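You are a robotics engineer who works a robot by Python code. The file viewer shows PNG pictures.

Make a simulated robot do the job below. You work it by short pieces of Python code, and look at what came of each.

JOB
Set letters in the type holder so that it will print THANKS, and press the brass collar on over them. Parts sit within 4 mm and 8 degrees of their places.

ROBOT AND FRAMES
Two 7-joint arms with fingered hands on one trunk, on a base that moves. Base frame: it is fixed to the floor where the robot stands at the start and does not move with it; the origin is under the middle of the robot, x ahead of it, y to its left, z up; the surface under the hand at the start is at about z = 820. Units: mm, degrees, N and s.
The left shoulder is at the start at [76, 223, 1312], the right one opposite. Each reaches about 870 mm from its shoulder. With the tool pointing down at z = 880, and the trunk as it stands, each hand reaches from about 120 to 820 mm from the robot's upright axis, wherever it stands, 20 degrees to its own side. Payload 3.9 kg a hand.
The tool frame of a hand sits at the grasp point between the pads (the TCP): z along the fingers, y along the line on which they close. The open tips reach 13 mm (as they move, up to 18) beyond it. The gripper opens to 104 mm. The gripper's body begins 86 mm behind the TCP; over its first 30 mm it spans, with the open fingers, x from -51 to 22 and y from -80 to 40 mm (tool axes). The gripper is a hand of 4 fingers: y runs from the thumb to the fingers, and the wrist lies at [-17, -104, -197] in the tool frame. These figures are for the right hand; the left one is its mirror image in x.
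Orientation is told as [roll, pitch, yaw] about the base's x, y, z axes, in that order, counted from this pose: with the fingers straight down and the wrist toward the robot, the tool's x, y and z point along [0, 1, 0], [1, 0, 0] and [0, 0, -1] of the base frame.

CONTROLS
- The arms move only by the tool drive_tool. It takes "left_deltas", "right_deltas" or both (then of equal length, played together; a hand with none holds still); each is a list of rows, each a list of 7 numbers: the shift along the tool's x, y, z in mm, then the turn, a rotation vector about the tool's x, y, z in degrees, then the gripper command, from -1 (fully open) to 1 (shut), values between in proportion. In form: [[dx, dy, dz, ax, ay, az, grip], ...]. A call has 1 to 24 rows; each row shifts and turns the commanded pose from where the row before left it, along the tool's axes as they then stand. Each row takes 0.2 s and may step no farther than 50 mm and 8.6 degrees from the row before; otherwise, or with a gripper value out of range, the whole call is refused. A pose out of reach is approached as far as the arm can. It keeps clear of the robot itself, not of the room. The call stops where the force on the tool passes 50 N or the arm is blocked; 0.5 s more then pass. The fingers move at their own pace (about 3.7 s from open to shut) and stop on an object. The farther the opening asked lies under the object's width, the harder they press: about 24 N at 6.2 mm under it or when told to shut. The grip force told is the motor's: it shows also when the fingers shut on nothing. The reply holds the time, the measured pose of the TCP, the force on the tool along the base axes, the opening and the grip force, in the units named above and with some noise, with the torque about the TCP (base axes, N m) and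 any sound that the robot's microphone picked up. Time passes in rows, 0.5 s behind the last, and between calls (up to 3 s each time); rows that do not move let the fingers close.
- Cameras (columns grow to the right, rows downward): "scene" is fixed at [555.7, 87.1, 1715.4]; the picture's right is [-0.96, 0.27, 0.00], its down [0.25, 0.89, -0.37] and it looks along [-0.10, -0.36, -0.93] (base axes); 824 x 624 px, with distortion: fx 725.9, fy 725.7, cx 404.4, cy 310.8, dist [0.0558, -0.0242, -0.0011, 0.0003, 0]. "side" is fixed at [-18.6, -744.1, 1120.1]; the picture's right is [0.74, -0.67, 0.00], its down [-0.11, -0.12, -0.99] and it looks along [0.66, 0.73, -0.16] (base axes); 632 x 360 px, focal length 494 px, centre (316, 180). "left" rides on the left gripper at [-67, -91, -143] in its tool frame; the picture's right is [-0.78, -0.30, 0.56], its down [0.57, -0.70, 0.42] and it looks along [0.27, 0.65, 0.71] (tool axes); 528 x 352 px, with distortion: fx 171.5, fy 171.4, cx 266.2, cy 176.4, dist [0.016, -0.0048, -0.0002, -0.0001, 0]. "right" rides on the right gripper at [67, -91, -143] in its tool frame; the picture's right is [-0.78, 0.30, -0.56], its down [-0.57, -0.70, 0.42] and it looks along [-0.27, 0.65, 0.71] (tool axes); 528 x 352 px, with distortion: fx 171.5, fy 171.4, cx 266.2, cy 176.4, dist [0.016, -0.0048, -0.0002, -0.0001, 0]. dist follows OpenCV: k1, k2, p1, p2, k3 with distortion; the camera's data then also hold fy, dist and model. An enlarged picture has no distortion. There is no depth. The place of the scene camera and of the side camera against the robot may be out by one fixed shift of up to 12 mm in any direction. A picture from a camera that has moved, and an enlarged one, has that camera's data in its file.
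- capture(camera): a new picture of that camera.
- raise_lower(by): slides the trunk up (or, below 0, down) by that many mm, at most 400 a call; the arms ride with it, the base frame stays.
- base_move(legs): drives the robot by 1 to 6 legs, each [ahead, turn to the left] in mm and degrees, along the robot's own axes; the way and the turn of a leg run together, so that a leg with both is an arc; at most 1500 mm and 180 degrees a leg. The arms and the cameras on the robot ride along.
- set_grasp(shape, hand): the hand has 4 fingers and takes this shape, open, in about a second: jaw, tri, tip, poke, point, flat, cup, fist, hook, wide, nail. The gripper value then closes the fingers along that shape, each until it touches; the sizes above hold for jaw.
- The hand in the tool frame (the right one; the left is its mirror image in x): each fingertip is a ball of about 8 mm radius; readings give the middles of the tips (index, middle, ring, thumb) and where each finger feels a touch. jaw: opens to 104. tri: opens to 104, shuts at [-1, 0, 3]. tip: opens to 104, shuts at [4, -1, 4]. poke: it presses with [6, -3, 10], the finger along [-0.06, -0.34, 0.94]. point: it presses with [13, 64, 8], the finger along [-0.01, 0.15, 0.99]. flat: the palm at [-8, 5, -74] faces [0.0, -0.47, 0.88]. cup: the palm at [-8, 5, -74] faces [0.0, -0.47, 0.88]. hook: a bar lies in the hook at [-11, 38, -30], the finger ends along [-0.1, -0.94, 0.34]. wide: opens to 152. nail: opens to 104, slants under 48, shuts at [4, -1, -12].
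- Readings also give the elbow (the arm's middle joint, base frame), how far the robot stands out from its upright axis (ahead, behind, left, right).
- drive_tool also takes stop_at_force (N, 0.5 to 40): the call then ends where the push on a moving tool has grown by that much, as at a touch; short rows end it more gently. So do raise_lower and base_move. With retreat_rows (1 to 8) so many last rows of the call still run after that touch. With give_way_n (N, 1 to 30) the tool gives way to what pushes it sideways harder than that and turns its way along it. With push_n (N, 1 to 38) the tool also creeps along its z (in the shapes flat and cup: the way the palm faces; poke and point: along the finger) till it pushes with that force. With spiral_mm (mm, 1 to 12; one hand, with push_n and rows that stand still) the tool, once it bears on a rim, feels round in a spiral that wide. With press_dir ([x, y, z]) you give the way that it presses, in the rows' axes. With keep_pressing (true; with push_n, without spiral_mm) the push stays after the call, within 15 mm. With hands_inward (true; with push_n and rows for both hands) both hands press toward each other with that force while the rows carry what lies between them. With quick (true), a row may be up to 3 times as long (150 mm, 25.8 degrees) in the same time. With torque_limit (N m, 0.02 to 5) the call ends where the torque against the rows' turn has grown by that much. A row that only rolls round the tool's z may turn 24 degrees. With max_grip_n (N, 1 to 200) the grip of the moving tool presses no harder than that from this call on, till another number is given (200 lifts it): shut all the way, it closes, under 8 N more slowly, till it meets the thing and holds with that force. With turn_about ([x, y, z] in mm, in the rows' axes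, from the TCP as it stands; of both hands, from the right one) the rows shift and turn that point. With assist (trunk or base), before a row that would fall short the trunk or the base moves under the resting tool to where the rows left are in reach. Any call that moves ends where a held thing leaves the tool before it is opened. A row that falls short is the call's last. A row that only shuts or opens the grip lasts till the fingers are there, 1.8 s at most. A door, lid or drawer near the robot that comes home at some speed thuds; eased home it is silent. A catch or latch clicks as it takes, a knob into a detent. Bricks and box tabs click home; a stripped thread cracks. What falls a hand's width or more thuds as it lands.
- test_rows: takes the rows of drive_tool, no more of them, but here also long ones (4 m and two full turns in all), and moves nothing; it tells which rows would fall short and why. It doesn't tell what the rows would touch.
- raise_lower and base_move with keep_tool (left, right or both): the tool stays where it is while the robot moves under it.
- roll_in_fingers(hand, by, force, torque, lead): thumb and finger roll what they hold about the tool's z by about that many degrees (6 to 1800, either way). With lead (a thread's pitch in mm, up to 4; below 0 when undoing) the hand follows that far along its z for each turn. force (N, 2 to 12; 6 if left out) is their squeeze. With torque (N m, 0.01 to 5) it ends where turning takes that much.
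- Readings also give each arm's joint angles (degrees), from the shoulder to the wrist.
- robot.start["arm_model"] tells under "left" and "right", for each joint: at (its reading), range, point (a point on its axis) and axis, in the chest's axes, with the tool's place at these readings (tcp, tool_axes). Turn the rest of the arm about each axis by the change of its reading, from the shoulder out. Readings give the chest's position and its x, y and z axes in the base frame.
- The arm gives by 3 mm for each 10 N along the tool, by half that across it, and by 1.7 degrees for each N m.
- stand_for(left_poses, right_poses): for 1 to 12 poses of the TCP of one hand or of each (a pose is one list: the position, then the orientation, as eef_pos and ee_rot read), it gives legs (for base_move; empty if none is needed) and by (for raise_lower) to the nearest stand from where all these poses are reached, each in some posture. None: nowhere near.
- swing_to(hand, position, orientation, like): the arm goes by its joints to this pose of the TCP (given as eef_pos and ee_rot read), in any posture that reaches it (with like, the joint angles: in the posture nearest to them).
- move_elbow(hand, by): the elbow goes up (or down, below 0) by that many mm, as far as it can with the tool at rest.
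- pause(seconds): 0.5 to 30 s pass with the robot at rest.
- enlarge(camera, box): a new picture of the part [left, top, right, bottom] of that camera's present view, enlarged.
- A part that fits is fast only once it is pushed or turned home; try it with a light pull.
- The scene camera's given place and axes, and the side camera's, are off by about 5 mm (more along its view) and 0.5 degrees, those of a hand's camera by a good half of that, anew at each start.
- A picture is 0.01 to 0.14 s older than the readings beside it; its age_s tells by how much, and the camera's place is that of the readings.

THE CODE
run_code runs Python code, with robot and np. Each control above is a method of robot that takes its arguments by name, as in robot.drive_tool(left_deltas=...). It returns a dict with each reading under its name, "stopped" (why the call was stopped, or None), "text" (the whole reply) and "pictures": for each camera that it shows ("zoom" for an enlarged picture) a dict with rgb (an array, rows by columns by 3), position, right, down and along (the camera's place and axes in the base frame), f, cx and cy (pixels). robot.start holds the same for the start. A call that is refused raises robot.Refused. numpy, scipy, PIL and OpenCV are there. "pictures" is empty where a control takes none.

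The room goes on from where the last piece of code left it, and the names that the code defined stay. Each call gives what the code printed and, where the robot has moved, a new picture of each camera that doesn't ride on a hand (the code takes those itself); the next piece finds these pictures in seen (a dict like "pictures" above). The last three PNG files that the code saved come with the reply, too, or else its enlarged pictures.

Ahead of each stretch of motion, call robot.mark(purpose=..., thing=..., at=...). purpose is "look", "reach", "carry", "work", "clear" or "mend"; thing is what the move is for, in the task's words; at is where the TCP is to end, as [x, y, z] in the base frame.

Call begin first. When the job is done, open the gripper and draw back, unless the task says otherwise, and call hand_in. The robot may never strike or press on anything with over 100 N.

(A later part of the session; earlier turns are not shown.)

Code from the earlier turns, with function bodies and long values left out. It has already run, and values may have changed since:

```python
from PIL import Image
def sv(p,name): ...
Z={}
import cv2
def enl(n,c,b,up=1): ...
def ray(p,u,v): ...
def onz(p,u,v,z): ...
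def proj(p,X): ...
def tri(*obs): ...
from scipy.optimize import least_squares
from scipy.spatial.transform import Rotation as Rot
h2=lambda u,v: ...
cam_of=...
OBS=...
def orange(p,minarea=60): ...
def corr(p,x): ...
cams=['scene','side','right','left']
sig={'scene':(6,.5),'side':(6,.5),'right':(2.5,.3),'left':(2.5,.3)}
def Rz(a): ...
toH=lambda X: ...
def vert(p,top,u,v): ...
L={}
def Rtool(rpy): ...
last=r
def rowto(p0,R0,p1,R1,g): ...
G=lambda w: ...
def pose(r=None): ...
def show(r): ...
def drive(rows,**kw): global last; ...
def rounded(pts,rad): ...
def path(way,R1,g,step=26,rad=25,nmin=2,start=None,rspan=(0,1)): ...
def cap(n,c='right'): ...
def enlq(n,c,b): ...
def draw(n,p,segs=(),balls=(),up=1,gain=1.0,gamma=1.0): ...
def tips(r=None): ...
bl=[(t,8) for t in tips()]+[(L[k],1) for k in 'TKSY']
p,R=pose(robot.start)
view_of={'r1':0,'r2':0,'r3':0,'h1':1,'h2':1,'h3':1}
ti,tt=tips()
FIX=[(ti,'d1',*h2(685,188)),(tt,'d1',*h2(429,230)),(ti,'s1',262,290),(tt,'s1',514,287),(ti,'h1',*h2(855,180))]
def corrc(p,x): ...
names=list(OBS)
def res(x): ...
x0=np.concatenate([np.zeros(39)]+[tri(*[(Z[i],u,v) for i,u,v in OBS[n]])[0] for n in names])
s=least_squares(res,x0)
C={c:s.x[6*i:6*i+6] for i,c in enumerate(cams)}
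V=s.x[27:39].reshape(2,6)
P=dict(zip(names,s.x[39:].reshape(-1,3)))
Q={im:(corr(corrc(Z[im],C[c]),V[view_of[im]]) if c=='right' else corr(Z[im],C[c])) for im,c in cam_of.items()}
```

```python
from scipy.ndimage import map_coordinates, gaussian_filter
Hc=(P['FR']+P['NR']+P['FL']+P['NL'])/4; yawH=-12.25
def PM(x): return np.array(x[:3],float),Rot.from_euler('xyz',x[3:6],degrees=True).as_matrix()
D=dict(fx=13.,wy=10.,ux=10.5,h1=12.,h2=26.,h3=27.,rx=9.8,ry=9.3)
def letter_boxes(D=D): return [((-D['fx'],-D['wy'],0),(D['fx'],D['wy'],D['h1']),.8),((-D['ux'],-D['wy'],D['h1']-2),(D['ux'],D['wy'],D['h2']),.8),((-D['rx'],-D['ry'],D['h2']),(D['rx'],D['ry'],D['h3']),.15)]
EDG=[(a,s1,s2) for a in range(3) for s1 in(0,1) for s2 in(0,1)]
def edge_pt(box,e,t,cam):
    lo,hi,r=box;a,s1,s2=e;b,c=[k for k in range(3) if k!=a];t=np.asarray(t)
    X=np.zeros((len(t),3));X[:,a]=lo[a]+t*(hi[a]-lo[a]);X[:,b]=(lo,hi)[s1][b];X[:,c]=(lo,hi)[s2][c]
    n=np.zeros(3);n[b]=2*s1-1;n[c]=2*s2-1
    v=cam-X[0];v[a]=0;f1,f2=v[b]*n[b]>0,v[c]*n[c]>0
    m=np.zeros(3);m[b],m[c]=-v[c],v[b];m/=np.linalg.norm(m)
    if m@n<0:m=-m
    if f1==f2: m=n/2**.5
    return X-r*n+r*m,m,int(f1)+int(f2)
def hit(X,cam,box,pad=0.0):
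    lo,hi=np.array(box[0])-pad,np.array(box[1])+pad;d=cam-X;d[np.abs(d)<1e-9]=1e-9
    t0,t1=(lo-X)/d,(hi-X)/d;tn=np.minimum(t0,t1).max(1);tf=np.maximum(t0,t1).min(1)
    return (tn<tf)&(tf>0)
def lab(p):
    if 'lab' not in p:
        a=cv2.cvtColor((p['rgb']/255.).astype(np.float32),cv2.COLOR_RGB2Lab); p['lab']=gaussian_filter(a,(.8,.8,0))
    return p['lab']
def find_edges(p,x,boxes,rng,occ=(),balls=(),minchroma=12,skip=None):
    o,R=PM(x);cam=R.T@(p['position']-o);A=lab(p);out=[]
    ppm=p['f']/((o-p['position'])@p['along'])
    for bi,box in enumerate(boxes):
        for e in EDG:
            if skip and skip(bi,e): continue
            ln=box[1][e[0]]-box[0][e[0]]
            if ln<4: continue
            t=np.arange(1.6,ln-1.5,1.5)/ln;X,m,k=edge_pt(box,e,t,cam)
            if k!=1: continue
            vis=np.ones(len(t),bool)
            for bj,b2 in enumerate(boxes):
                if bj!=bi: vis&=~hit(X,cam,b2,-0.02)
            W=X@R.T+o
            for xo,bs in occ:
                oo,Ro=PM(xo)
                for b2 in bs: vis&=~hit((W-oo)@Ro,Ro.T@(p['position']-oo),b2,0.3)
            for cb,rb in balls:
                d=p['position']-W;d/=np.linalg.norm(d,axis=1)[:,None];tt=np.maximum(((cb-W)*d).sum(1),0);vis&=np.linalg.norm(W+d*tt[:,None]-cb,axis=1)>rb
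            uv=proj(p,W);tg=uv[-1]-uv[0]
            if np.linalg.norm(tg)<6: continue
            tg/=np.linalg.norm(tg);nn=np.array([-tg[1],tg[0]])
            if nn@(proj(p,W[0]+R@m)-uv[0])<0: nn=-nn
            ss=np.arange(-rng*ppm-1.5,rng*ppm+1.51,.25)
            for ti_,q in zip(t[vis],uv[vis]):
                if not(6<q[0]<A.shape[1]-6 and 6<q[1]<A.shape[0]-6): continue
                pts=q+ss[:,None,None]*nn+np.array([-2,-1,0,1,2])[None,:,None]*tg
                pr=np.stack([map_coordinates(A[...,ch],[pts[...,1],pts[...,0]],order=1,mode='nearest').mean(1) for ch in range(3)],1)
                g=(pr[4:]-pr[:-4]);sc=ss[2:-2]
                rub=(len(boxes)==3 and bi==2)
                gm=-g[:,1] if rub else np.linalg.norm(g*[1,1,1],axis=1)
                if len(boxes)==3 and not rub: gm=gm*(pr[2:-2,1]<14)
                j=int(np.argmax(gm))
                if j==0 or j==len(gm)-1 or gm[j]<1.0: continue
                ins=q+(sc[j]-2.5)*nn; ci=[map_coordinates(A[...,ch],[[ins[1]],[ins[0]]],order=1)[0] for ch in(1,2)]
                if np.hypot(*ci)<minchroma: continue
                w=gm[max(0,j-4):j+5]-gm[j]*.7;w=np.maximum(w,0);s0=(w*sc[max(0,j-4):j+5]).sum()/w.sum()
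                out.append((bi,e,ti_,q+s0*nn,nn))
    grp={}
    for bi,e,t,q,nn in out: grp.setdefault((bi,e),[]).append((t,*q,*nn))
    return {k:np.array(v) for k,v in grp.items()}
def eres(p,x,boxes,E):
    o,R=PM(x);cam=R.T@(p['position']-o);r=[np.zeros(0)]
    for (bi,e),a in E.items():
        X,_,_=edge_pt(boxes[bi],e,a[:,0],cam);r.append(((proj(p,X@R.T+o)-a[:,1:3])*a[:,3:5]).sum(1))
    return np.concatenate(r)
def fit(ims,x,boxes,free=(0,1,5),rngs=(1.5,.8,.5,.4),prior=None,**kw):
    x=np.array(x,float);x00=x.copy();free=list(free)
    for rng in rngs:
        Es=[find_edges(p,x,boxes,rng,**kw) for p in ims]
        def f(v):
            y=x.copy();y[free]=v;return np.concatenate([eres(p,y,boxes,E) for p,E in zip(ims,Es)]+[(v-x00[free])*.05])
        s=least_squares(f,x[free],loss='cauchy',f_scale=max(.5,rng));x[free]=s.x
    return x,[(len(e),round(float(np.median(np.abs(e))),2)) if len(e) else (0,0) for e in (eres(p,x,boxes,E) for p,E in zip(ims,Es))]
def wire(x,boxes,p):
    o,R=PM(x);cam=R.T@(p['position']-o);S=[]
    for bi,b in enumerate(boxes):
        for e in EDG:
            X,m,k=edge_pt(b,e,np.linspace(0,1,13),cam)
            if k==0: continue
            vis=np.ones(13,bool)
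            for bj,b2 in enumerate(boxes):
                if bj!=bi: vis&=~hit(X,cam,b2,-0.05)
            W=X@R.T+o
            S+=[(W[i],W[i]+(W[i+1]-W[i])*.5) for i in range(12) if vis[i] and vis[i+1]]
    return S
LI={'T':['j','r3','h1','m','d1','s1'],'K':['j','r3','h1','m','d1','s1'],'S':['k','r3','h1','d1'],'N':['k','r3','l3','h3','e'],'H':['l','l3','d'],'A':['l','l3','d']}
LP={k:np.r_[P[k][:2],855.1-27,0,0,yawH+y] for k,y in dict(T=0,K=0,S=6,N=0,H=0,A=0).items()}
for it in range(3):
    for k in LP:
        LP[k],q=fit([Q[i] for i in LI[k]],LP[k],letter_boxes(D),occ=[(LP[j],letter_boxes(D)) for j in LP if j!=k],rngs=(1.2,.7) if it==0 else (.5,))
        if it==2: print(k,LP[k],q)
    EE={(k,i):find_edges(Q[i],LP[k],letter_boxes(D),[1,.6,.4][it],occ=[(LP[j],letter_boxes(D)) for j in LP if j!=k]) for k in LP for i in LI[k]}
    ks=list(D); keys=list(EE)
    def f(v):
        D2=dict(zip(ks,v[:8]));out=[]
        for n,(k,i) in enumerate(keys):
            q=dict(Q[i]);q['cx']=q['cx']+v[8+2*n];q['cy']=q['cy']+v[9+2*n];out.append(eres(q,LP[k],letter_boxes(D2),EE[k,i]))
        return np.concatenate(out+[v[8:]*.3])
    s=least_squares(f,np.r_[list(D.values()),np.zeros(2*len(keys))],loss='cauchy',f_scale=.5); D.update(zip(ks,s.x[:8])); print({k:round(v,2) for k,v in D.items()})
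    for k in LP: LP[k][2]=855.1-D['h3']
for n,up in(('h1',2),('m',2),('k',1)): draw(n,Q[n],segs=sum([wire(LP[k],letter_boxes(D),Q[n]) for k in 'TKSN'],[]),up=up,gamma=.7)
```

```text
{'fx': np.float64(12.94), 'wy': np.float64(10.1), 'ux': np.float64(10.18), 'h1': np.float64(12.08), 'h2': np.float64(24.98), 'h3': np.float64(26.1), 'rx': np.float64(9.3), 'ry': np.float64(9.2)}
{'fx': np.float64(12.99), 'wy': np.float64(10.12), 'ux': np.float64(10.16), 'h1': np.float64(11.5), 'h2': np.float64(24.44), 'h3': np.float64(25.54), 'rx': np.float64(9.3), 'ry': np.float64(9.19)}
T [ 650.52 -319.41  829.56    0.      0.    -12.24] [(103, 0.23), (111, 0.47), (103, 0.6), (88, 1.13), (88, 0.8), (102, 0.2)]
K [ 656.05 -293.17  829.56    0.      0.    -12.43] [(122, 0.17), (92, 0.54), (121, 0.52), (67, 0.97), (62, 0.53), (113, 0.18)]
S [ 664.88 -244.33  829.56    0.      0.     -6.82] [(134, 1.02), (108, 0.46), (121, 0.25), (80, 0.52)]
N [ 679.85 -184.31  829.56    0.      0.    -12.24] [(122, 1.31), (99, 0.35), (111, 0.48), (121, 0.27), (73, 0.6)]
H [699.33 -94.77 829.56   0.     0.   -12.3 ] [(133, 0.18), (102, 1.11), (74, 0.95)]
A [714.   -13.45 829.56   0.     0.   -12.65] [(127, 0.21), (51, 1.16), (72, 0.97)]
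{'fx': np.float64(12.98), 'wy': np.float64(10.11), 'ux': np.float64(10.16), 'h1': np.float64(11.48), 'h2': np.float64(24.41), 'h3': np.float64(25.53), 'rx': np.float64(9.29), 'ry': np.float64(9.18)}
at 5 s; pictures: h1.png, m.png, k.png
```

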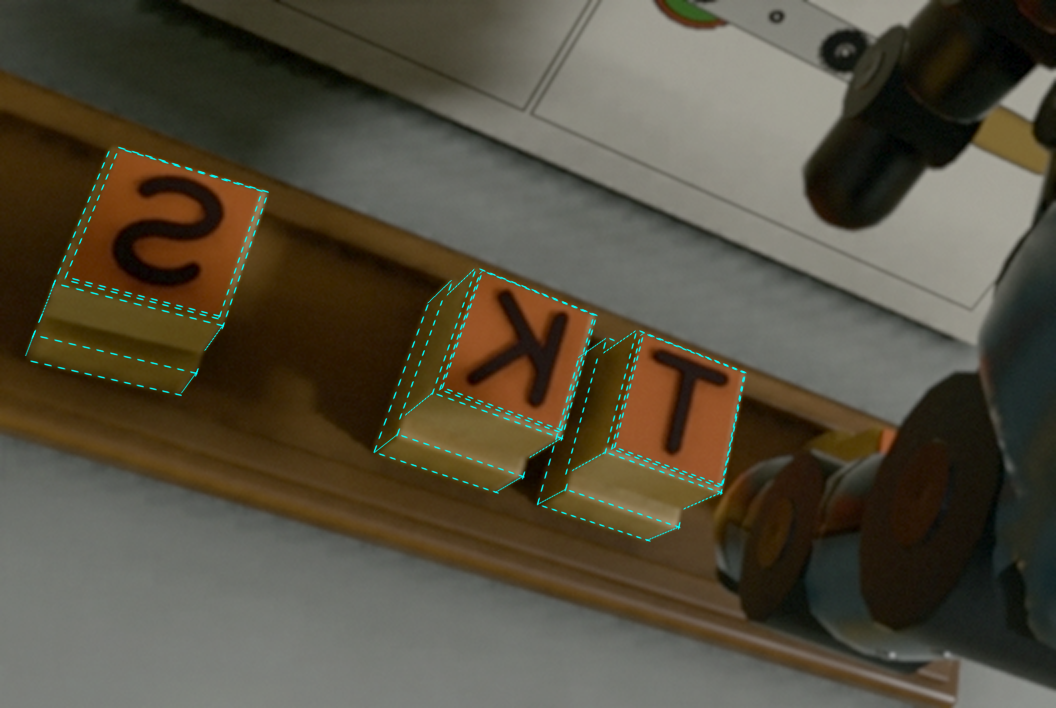

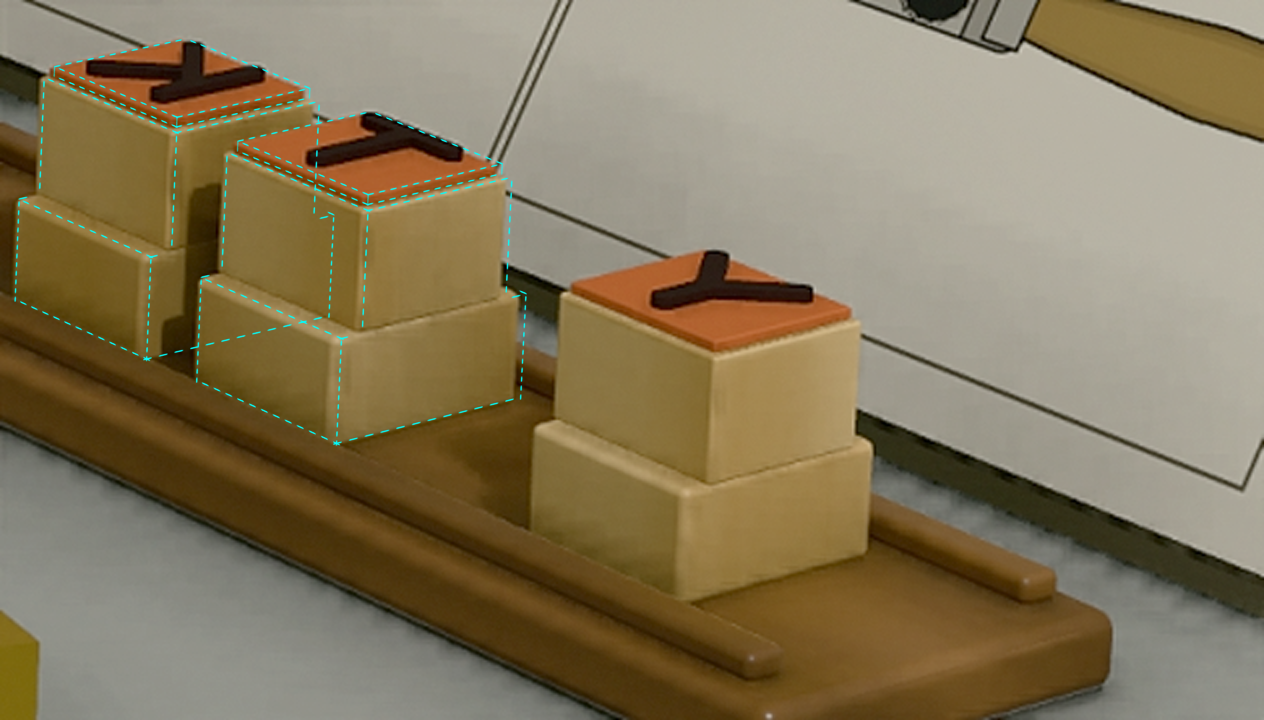

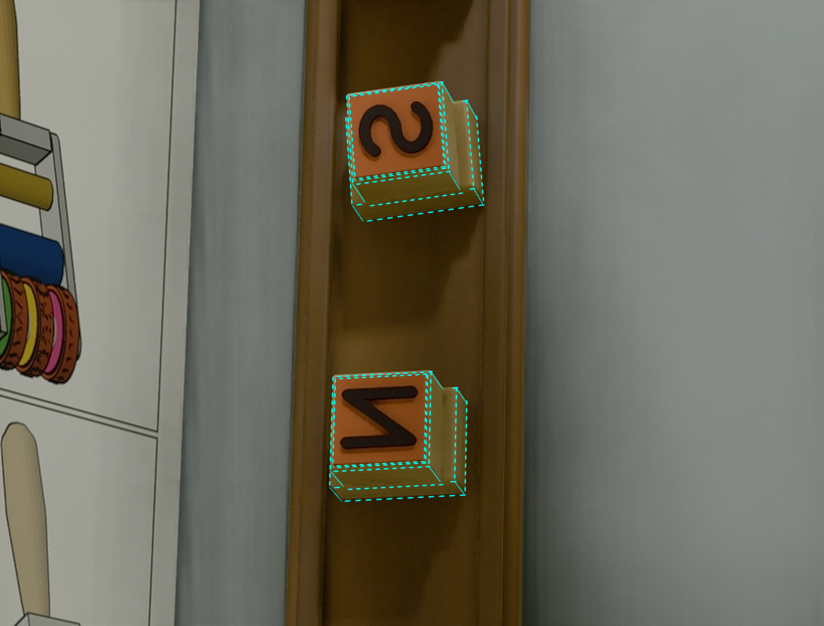

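```python
D.update(fx=12.9,wy=10.05,ux=10.1,h1=11.5,h2=24.4,h3=25.5,rx=9.25,ry=9.2); LB=letter_boxes(D)
MID=np.array([4.3,-1.2,3.3]); SK=12.0; GH=20.0
def grasp_pose(k):
    R1=Rtool([0,0,LP[k][5]-SK]); return LP[k][:3]+[0,0,GH]-R1@MID,R1
fl=lambda v:[round(float(a),1) for a in v]
tg,R1=grasp_pose('T'); print(tg)
robot.mark(purpose='reach',thing='letter T',at=fl(tg))
r=drive(path([tg],R1,G(32),step=16))
def look(X,tag='v',half=30,cams=('scene','side','right')):
    out={}
    for c in cams:
        if c=='right':
            p,R=pose(); b=dict(Z['right0']); p0,R0=pose(robot.start); M=R@R0.T
            b['position']=p+M@(b['position']-p0)
            for k in('right','down','along'): b[k]=M@b[k]
        else: b=corr(robot.start['pictures'][c],C[c])
        H_,W_=b['rgb'].shape[:2]; u,v=proj(b,X); hh=max(H_/12,half*b['f']/((X-b['position'])@b['along'])); hw=hh*W_/H_
        u=np.clip(u,hw,W_-hw);v=np.clip(v,hh,H_-hh)
        z=enlq(tag+c,c,[u-hw,v-hh,u+hw,v+hh])
        out[c]=corr(corrc(z,C[c]),V[1]) if c=='right' else corr(z,C[c])
    return out
def drawall(v,objs=(),balls=(),gamma=.7):
    for c,p in v.items(): draw('v_'+c,p,segs=sum([wire(x,b,p) for x,b in objs],[]),balls=balls,up=1 if c=='scene' else 2,gamma=gamma)
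v=look(LP['T'][:3]+[0,0,20]); drawall(v,[(LP['T'],LB)],[(t,7.6) for t in tips()])
```

```text
[ 649.84 -323.83  852.87]
t 6.1 pos [650.1, -324.5, 853.1] rot [-0.4, -0.4, -24.0] F [1.2, -0.1, -0.6] T [-0.04, -0.01, -0.02] w 29.8 ff 0.0 tips [8.6, 21.7, 3.8] [0.1, -25.1, 2.8] stop None
   right joints allow a turn about the tool's z of [80.0, -40.0]
at 6 s; pictures: scene, side, v_scene.png, v_side.png, v_right.png
```

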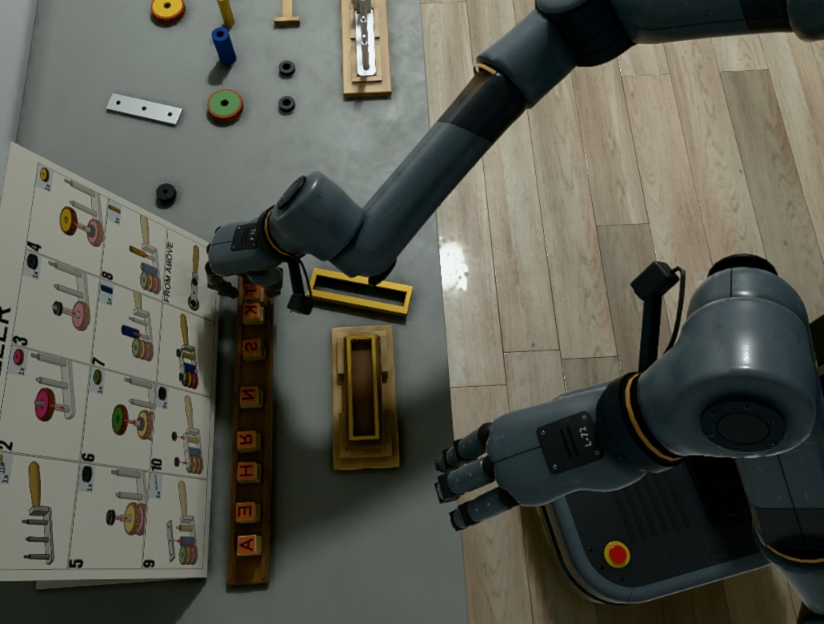

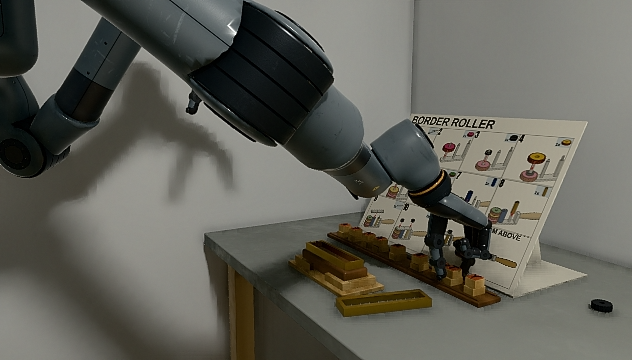

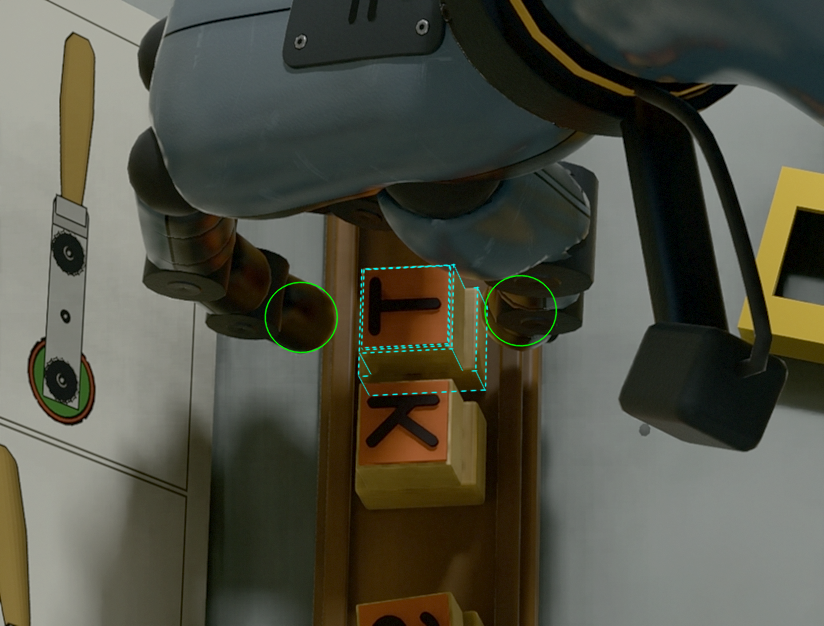

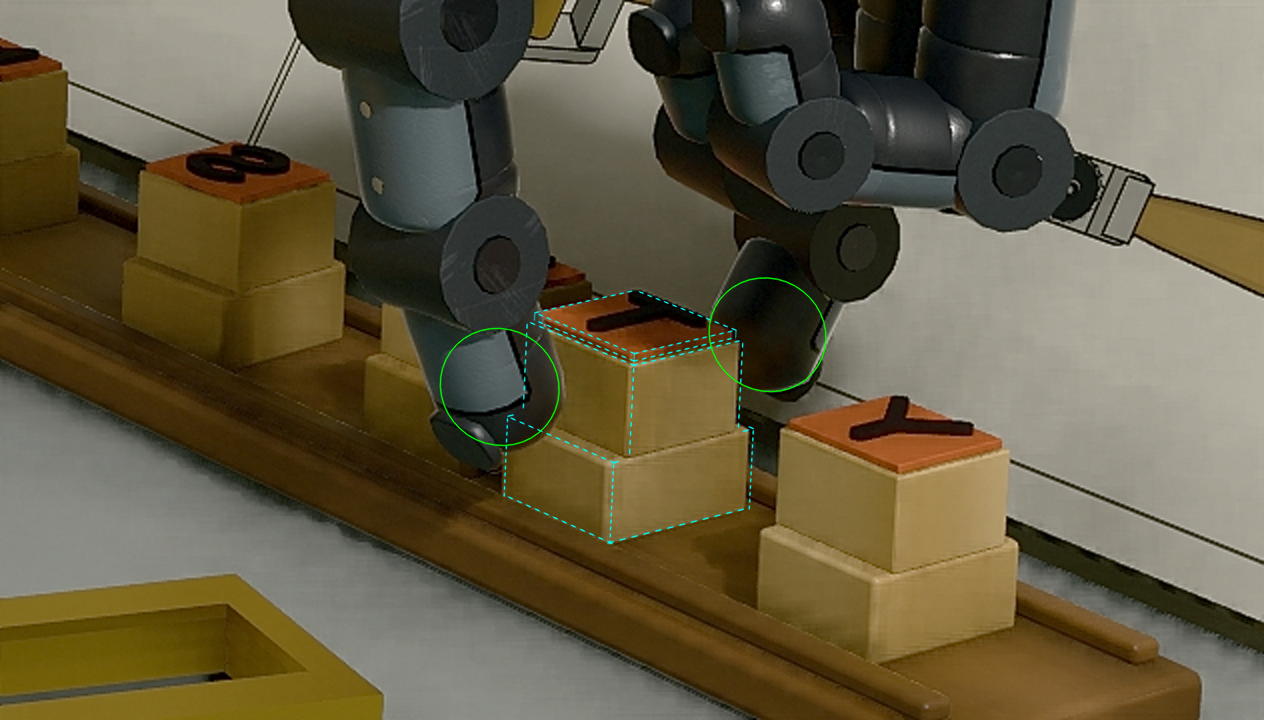

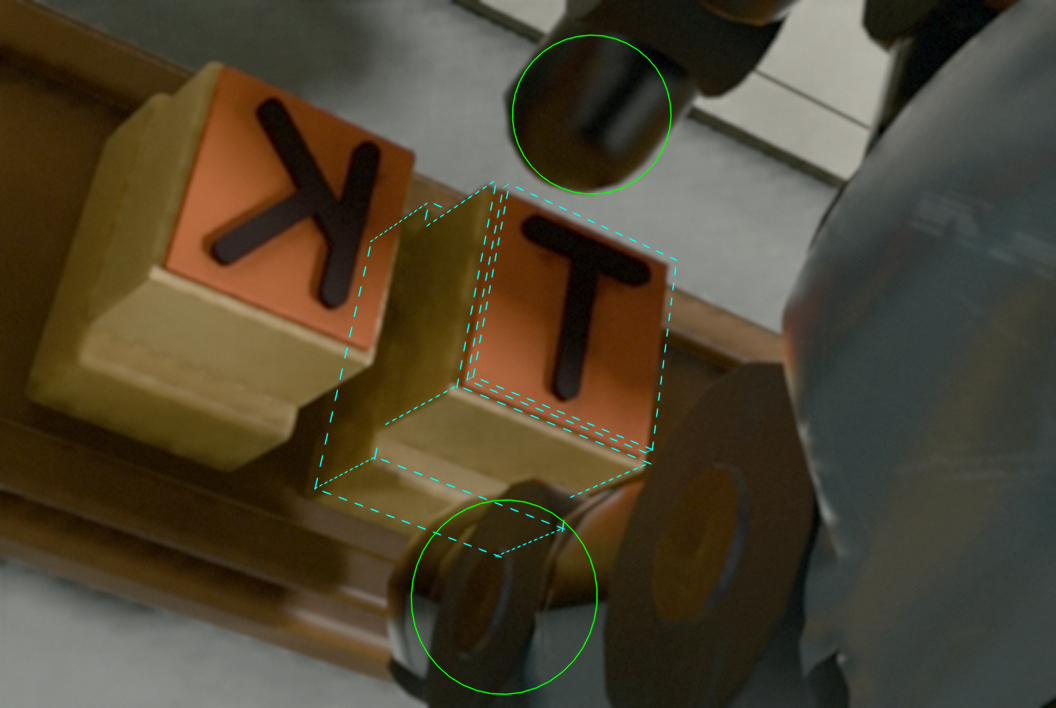

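```python
r=drive([[0,0,0,0,0,0,1]],max_grip_n=10)
v=look(LP['T'][:3]+[0,0,20]); drawall(v,[(LP['T'],LB)],[(t,7.6) for t in tips()])
```

```text
t 7.6 pos [649.6, -324.7, 851.8] rot [-0.1, -0.3, -24.1] F [-0.1, 0.2, 0.2] T [0.02, 0.01, 0.0] w 16.4 ff 9.9 tips [8.0, 14.6, 3.5] [-1.4, -15.4, 1.8] stop None
   left_mean force [-0.01, 0.02, -0.25]
   right_mean force [0.16, 0.16, -0.05]
   right_touch [[6.1, 9.5, 4.5], None, None, [0.1, -10.1, 3.1]]
   right joints allow a turn about the tool's z of [80.0, -40.0]
at 8 s; pictures: scene, side, v_scene.png, v_side.png, v_right.png
```

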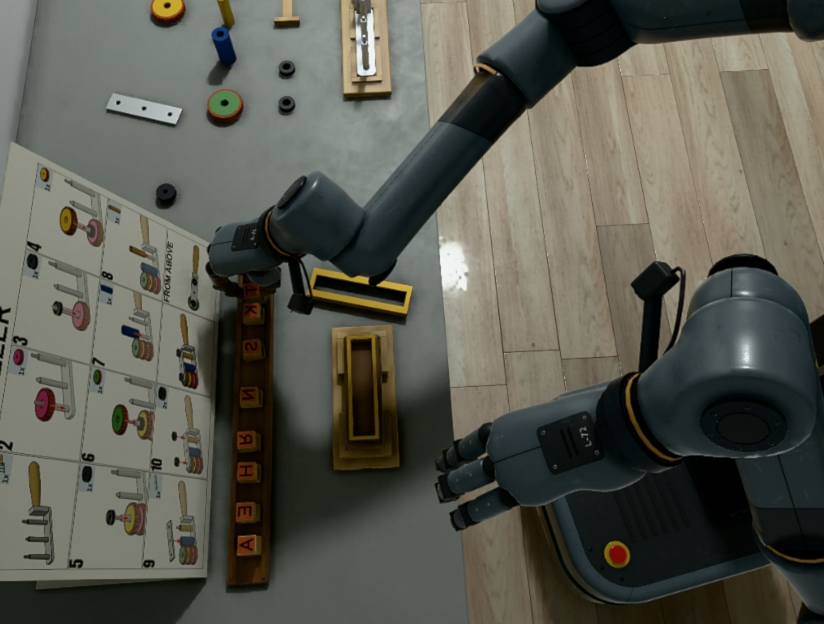

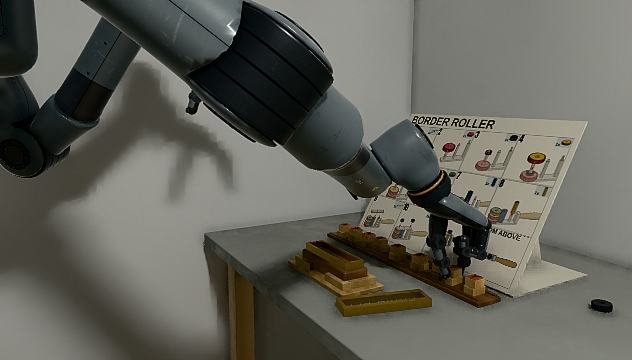

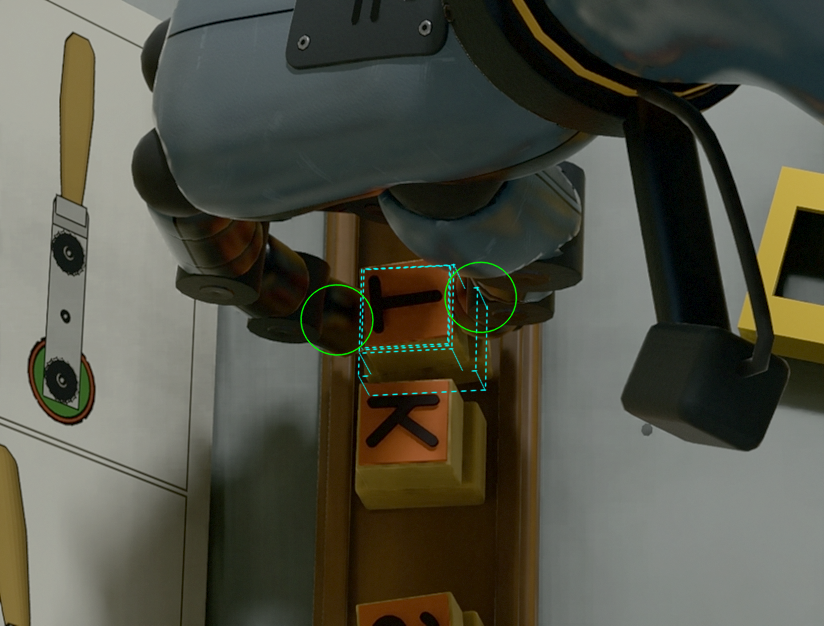

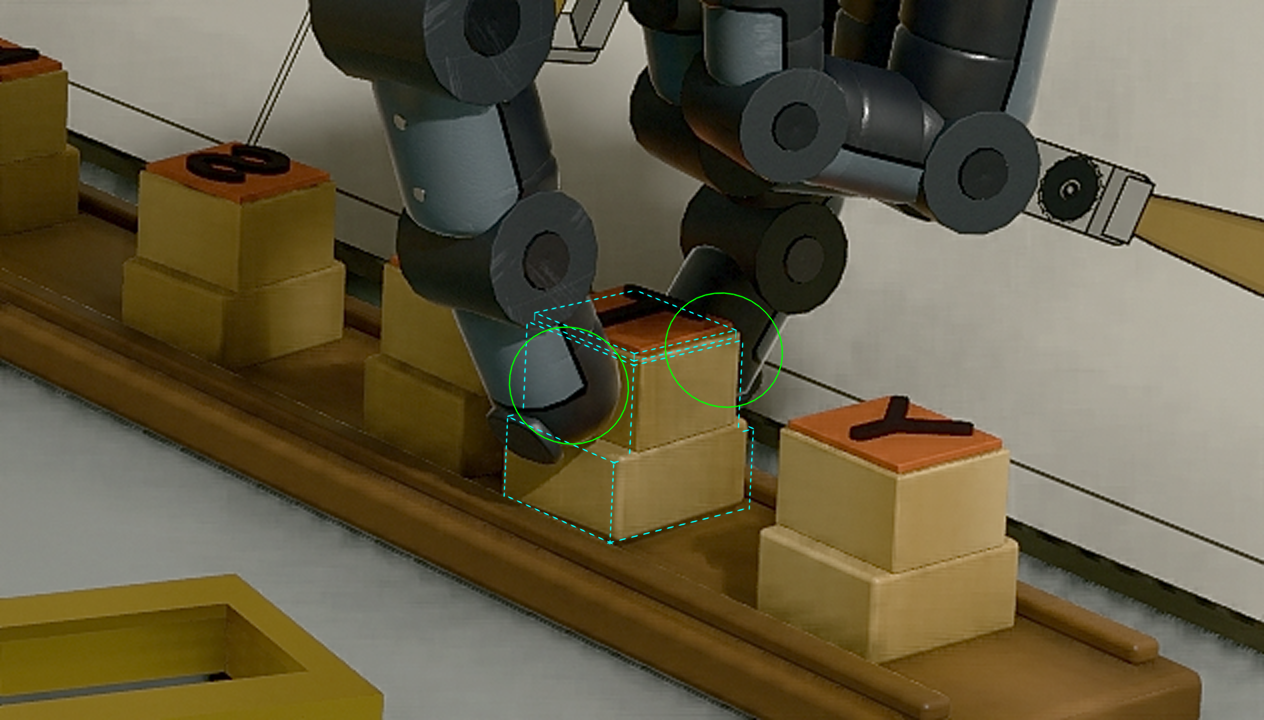

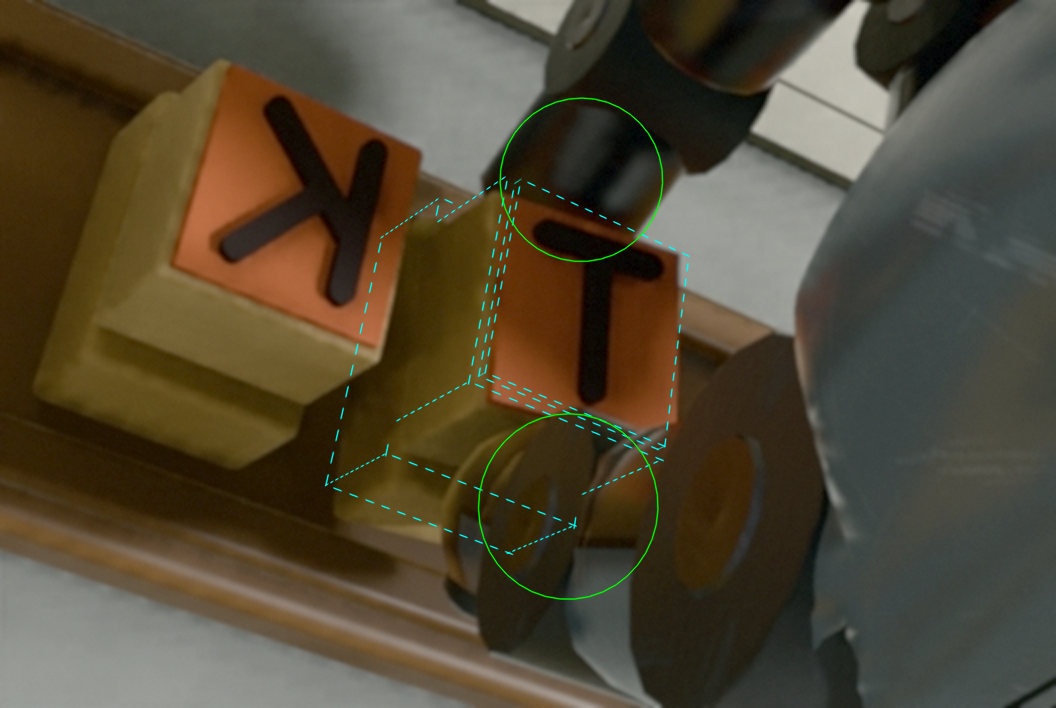

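```python
def fit6(v,x,boxes,rngs=(1.8,1.2,.8,.5,.4),occ=(),balls=(),free=(0,1,2,3,4,5),sw=dict(scene=3,side=3,right=.05),**kw):
    x=np.array(x,float);x00=x.copy();cs=list(v);off=np.zeros((len(cs),2));free=list(free);nf=len(free)
    for c in cs: lab(v[c])
    def sh(p,o): q=dict(p);q['cx']=p['cx']+o[0];q['cy']=p['cy']+o[1];return q
    for rng in rngs:
        Es=[find_edges(sh(v[c],o),x,boxes,rng,occ=occ,balls=balls,**kw) for c,o in zip(cs,off)]
        def f(w):
            y=x.copy();y[free]=w[:nf];of=w[nf:].reshape(-1,2)
            return np.concatenate([eres(sh(v[c],o),y,boxes,E) for c,o,E in zip(cs,of,Es)]+[(w[:nf]-x00[free])*.05]+[np.tile(o*sw[c]/5,25) for c,o in zip(cs,of)])
        s=least_squares(f,np.r_[x[free],off.ravel()],loss='cauchy',f_scale=max(.6,1.5*rng));x[free]=s.x[:nf];off=s.x[nf:].reshape(-1,2)
    v2={c:sh(v[c],o) for c,o in zip(cs,off)}
    print('fit',x,'off',off.ravel(),[(len(e),round(float(np.median(np.abs(e))),2)) if len(e) else (0,0) for e in (eres(v2[c],x,boxes,E) for c,E in zip(cs,Es))])
    return x,v2
def fballs():
    p,R=pose();i,t=np.array(last['right_fingertips'][0]),np.array(last['right_fingertips'][3])
    return [(p+R@(i+[0,2,0]),7.5),(p+R@(t+[0,-2,0]),8),(p+R@(t+[0,-6,-16]),12),(p+R@(t+[-2,-8,-32]),11),(p+R@(t+[-4,-8,-50]),15)]
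x,v2=fit6(v,LP['T']+[0,-1,.6,0,0,5],LB,occ=[(LP['K'],LB)],balls=fballs()); drawall(v2,[(x,LB)])
```

```text
fit [ 649.26 -319.75  830.63    0.26    1.14   -6.69] off [-0.34 -0.24 -0.47  0.23 -6.84  2.38] [(62, 0.38), (63, 0.26), (46, 0.45)]
at 8 s; pictures: v_scene.png, v_side.png, v_right.png
```

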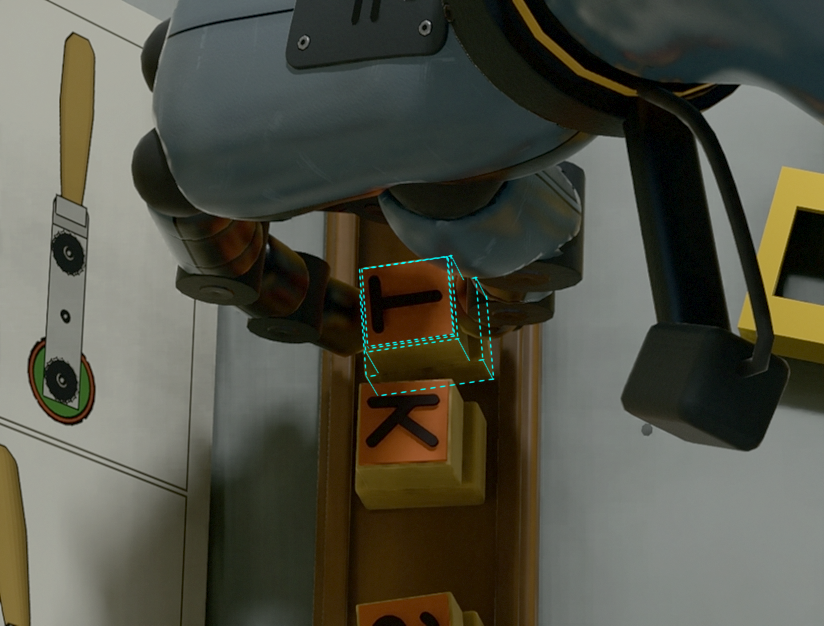

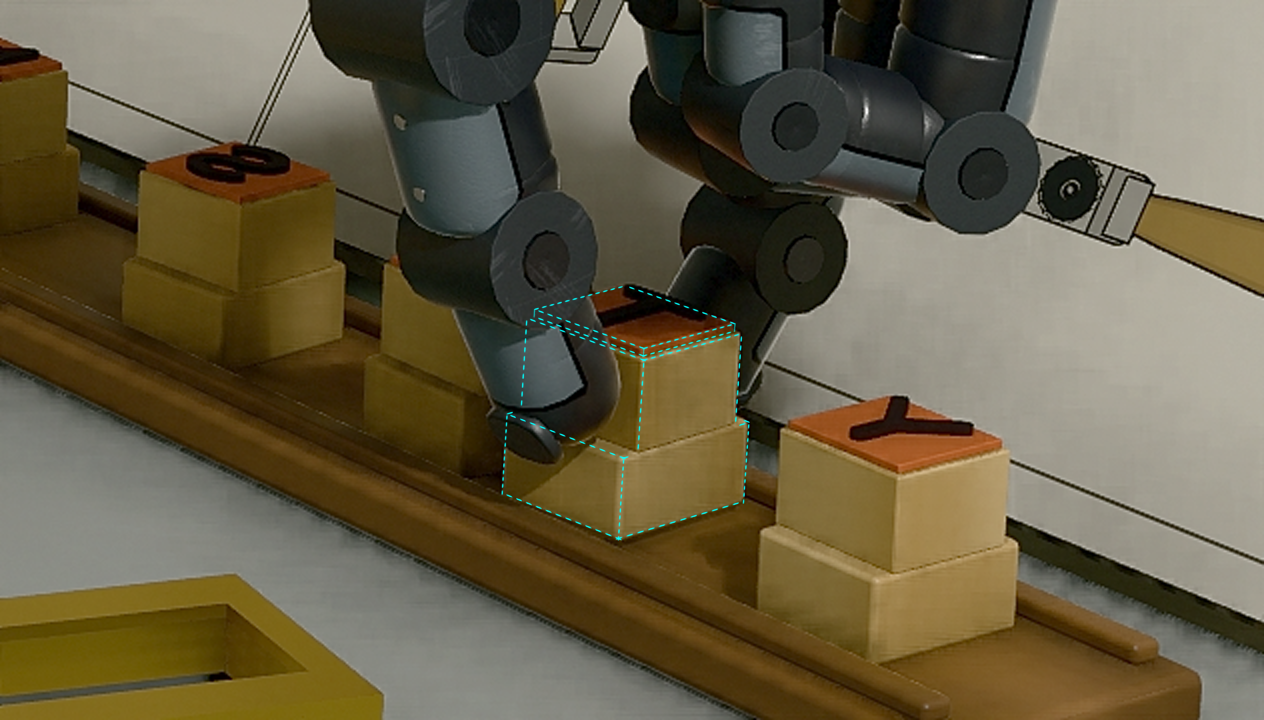

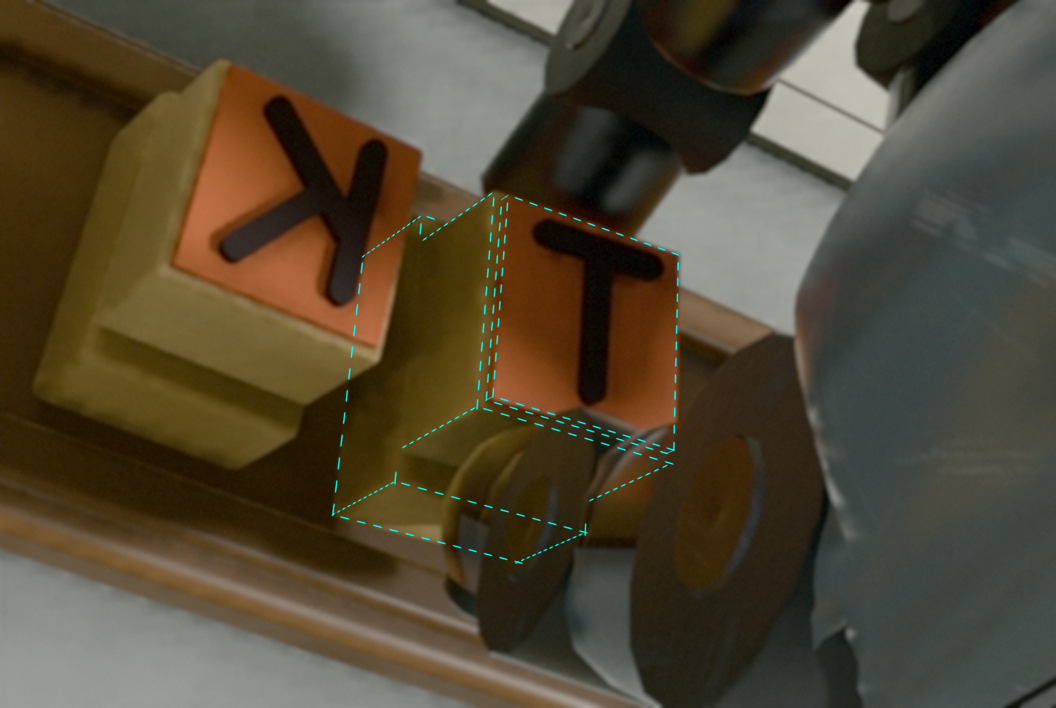

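```python
HP=np.r_[Hc,0,0,yawH]
HB=[((-17.4,-65,-12),(17.4,65,0),0.)]
def inhand(x):
    p,R=pose();o,Ro=PM(x);return R.T@(o-p),R.T@Ro
def tool_for(ih,xl,yl,zl,dyaw=0):
    o=HP[:3]+Rz(HP[5])@[xl,yl,zl];R1=Rz(HP[5]+dyaw)@ih[1].T;return o-R1@ih[0],R1
def held(ih):
    p,R=pose();return np.r_[p+R@ih[0],Rot.from_matrix(R@ih[1]).as_euler('xyz',degrees=True)]
def inH(x,HP_=None):
    H=HP if HP_ is None else HP_;o,R=PM(x);return np.r_[Rz(-H[5])@(o-H[:3]),Rot.from_matrix(Rz(-H[5])@R).as_euler('xyz',degrees=True)]
ih=inhand(x);print(ih[0])
tg,R1=tool_for(ih,0,-47.5,4); p,R=pose()
robot.mark(purpose='carry',thing='letter T',at=fl(tool_for(ih,0,-50.7,-11.5)[0]))
r=drive(path([[p[0],p[1],915],[tg[0],tg[1],915],tg],R1,1,step=24,rad=22,rspan=(.15,.9)))
x0=held(ih);v=look(x0[:3]+[0,0,10]);x,v2=fit6(v,x0,LB,balls=fballs());print(inH(x),inH(x0)); drawall(v2,[(x,LB),(HP,HB)])
```

```text
[ 4.42 -2.44 21.15]
t 11.0 pos [532.3, -205.4, 892.6] rot [0.0, -1.2, -29.6] F [0.8, -0.8, 0.2] T [-0.04, -0.01, 0.04] w 15.0 ff 9.7 tips [8.0, 14.6, 3.5] [-0.8, -16.6, 3.1] stop None
   right_touch [[7.6, 8.7, 3.7], None, None, [1.4, -10.1, 2.7]]
   right joints allow a turn about the tool's z of [80.0, -80.0]
fit [ 534.27 -200.98  870.64    0.08   -0.7   -13.82] off [-0.27 -0.13 -0.36  0.13 -5.19  7.76] [(95, 0.26), (71, 0.31), (66, 0.35)]
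[  1.39 -46.86   3.49   0.08  -0.7   -1.57] [ -0.19 -46.78   4.24   0.08   0.25   0.06]
at 11 s; pictures: scene, side, v_scene.png, v_side.png, v_right.png
```

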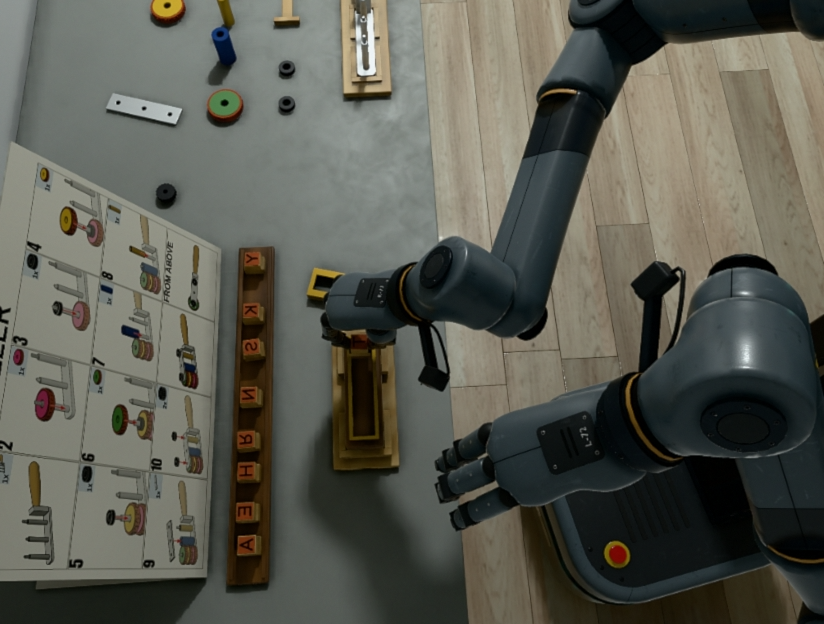

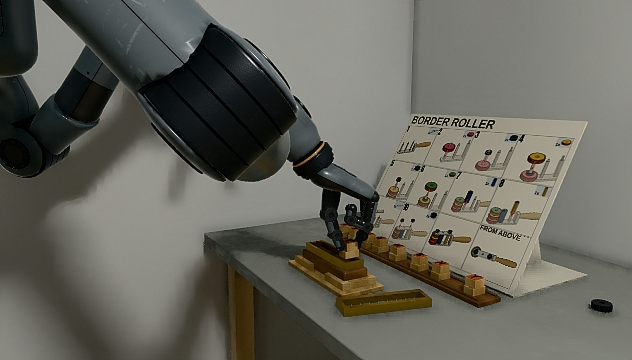

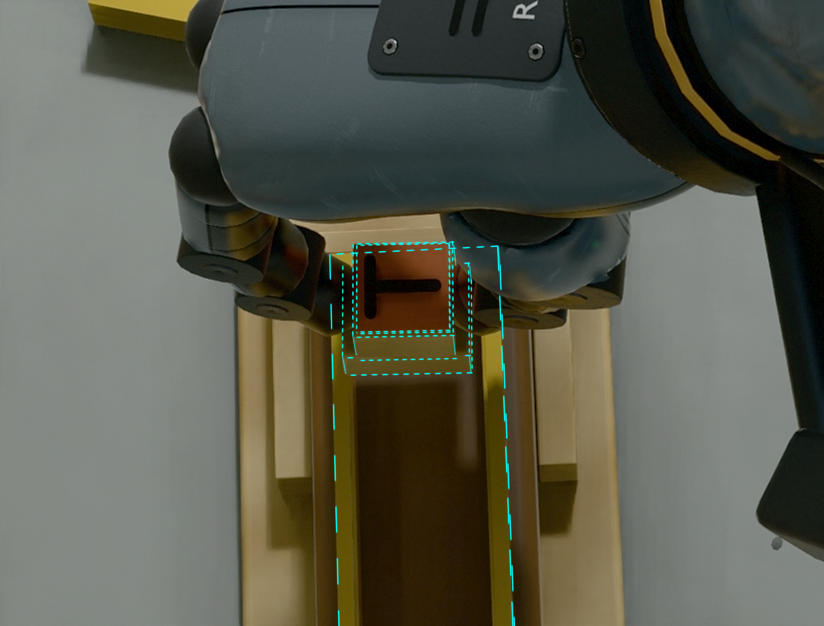

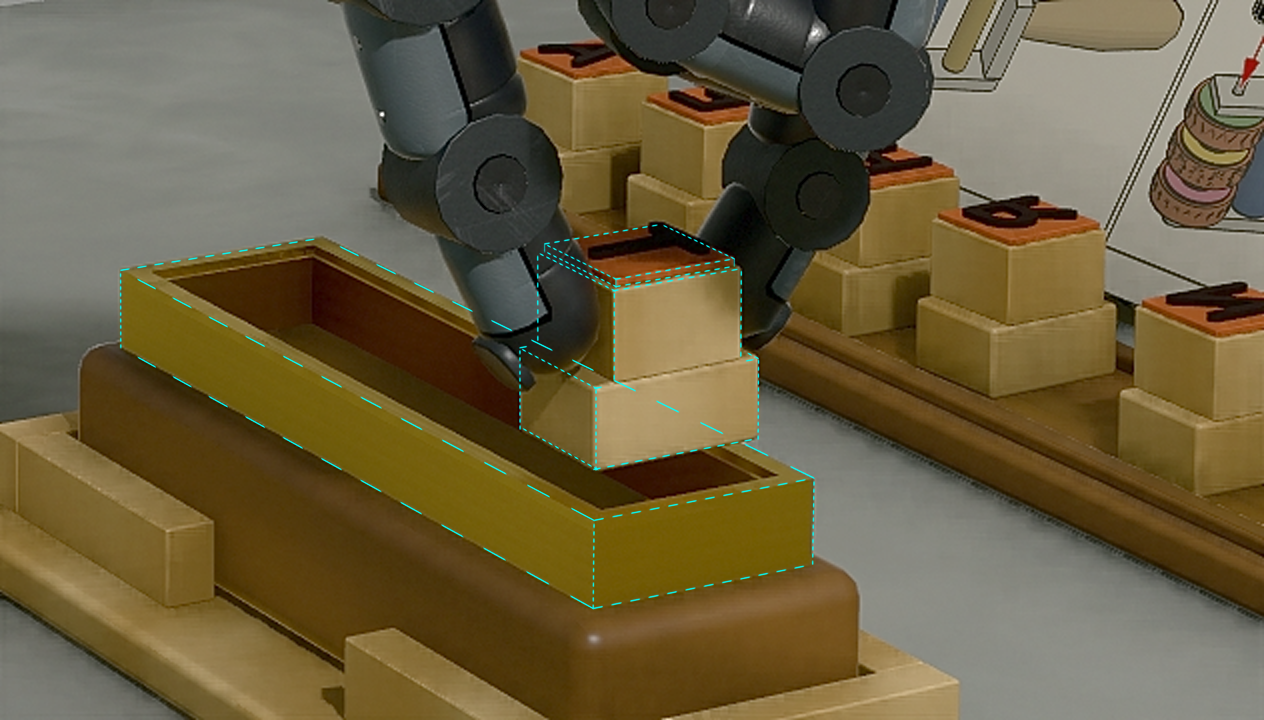

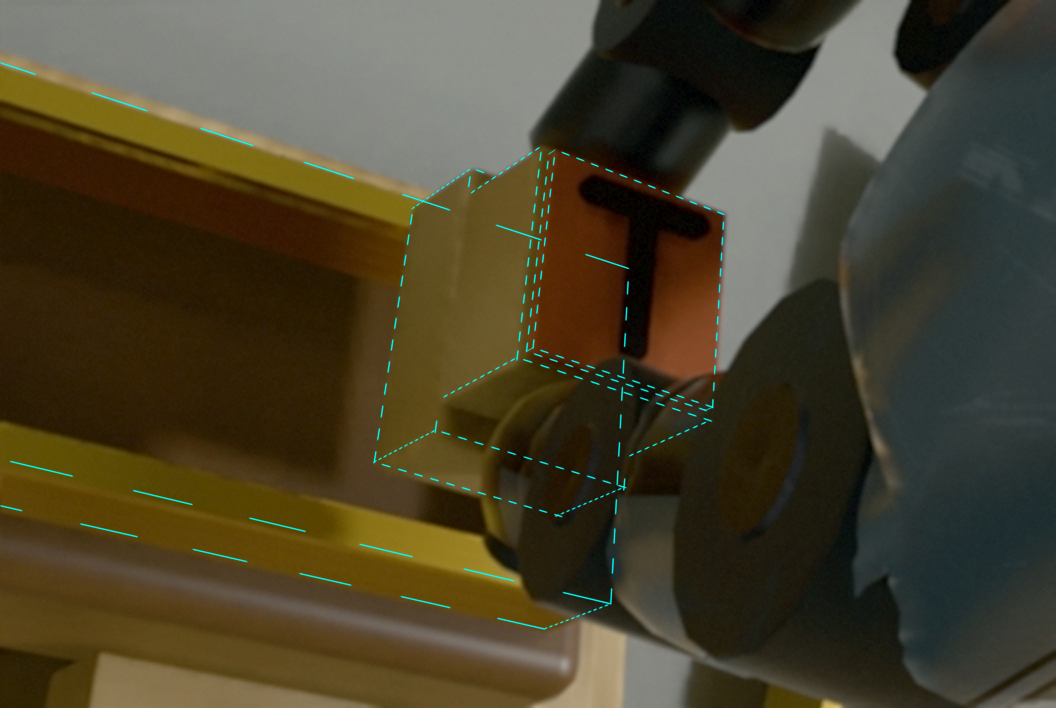

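```python
def rect(p,H,z,xs,ys,arr=None):
    X,Y=np.meshgrid(xs,ys);o,R=PM(H);W=np.stack([X,Y,np.full_like(X,z)],-1)@R.T+o;uv=proj(p,W.reshape(-1,3)).reshape(X.shape+(2,))
    A=lab(p) if arr is None else arr
    return np.stack([map_coordinates(A[...,c].astype(float),[uv[...,1],uv[...,0]],order=1,cval=np.nan) for c in range(3)],-1)
def peak(xs,g,c,w=1.6):
    m=np.abs(xs-c)<w;gg=np.where(m,g,0);j=np.argmax(gg);ww=np.maximum(gg-.6*gg[j],0)*(np.abs(xs-xs[j])<.6);return (ww*xs).sum()/ww.sum()
def rimx(p,y0,y1,H=None):
    xs=np.arange(-22,22,.05);a=np.nanmean(rect(p,HP if H is None else H,0,xs,np.arange(y0,y1,.25))[...,2],0);g=np.gradient(a)
    return np.array([peak(xs,g,-17.4),peak(xs,-g,-13.3),peak(xs,g,13.3),peak(xs,-g,17.4)])
def rimy(p,s,H=None):
    ys=np.arange(55,70,.05)*s;a=np.nanmean(rect(p,HP if H is None else H,0,np.arange(-10,10,.25),ys)[...,2],1);g=np.gradient(a)
    return np.array([peak(ys,g,61*s),peak(ys,-g,65*s)])
for y in(-30,-15,0): e=rimx(v2['scene'],y,y+14);print(y,e,e[[0,3]].mean(),e[[1,2]].mean())
for n,y in(('g',-55),('g',-30),('g',0),('h',0),('h',40)): e=rimx(Q[n],y,y+14);print(n,y,e,e[[0,3]].mean(),e[[1,2]].mean())
print(rimy(Q['g'],-1),rimy(Q['h'],1))
```

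```text
-30 [-17.66 -13.34  13.31  17.5 ] -0.07924604777137745 -0.016086705663336254
-15 [-17.56 -13.36  13.31  17.51] -0.023643772528908258 -0.02547853953367163
0 [-17.47 -13.35  13.31  17.51] 0.019025035606185625 -0.01975019799675426
g -55 [-17.42 -13.21  13.3   17.62] 0.09990180767327317 0.04844085322987457
g -30 [-17.42 -13.23  13.31  17.62] 0.09888298447572197 0.039631744276258374
g 0 [-17.43 -13.24  13.34  17.6 ] 0.08756679727099659 0.051280230545735606
h 0 [-17.45 -13.27  13.33  17.59] 0.07185701115289866 0.02978458054533295
h 40 [-17.45 -13.27  13.34  17.58] 0.06450212344854478 0.03263189746002215
[-60.42 -65.13] [61.2  65.04]
at 11 s; pictures: none, as the robot has not moved
```

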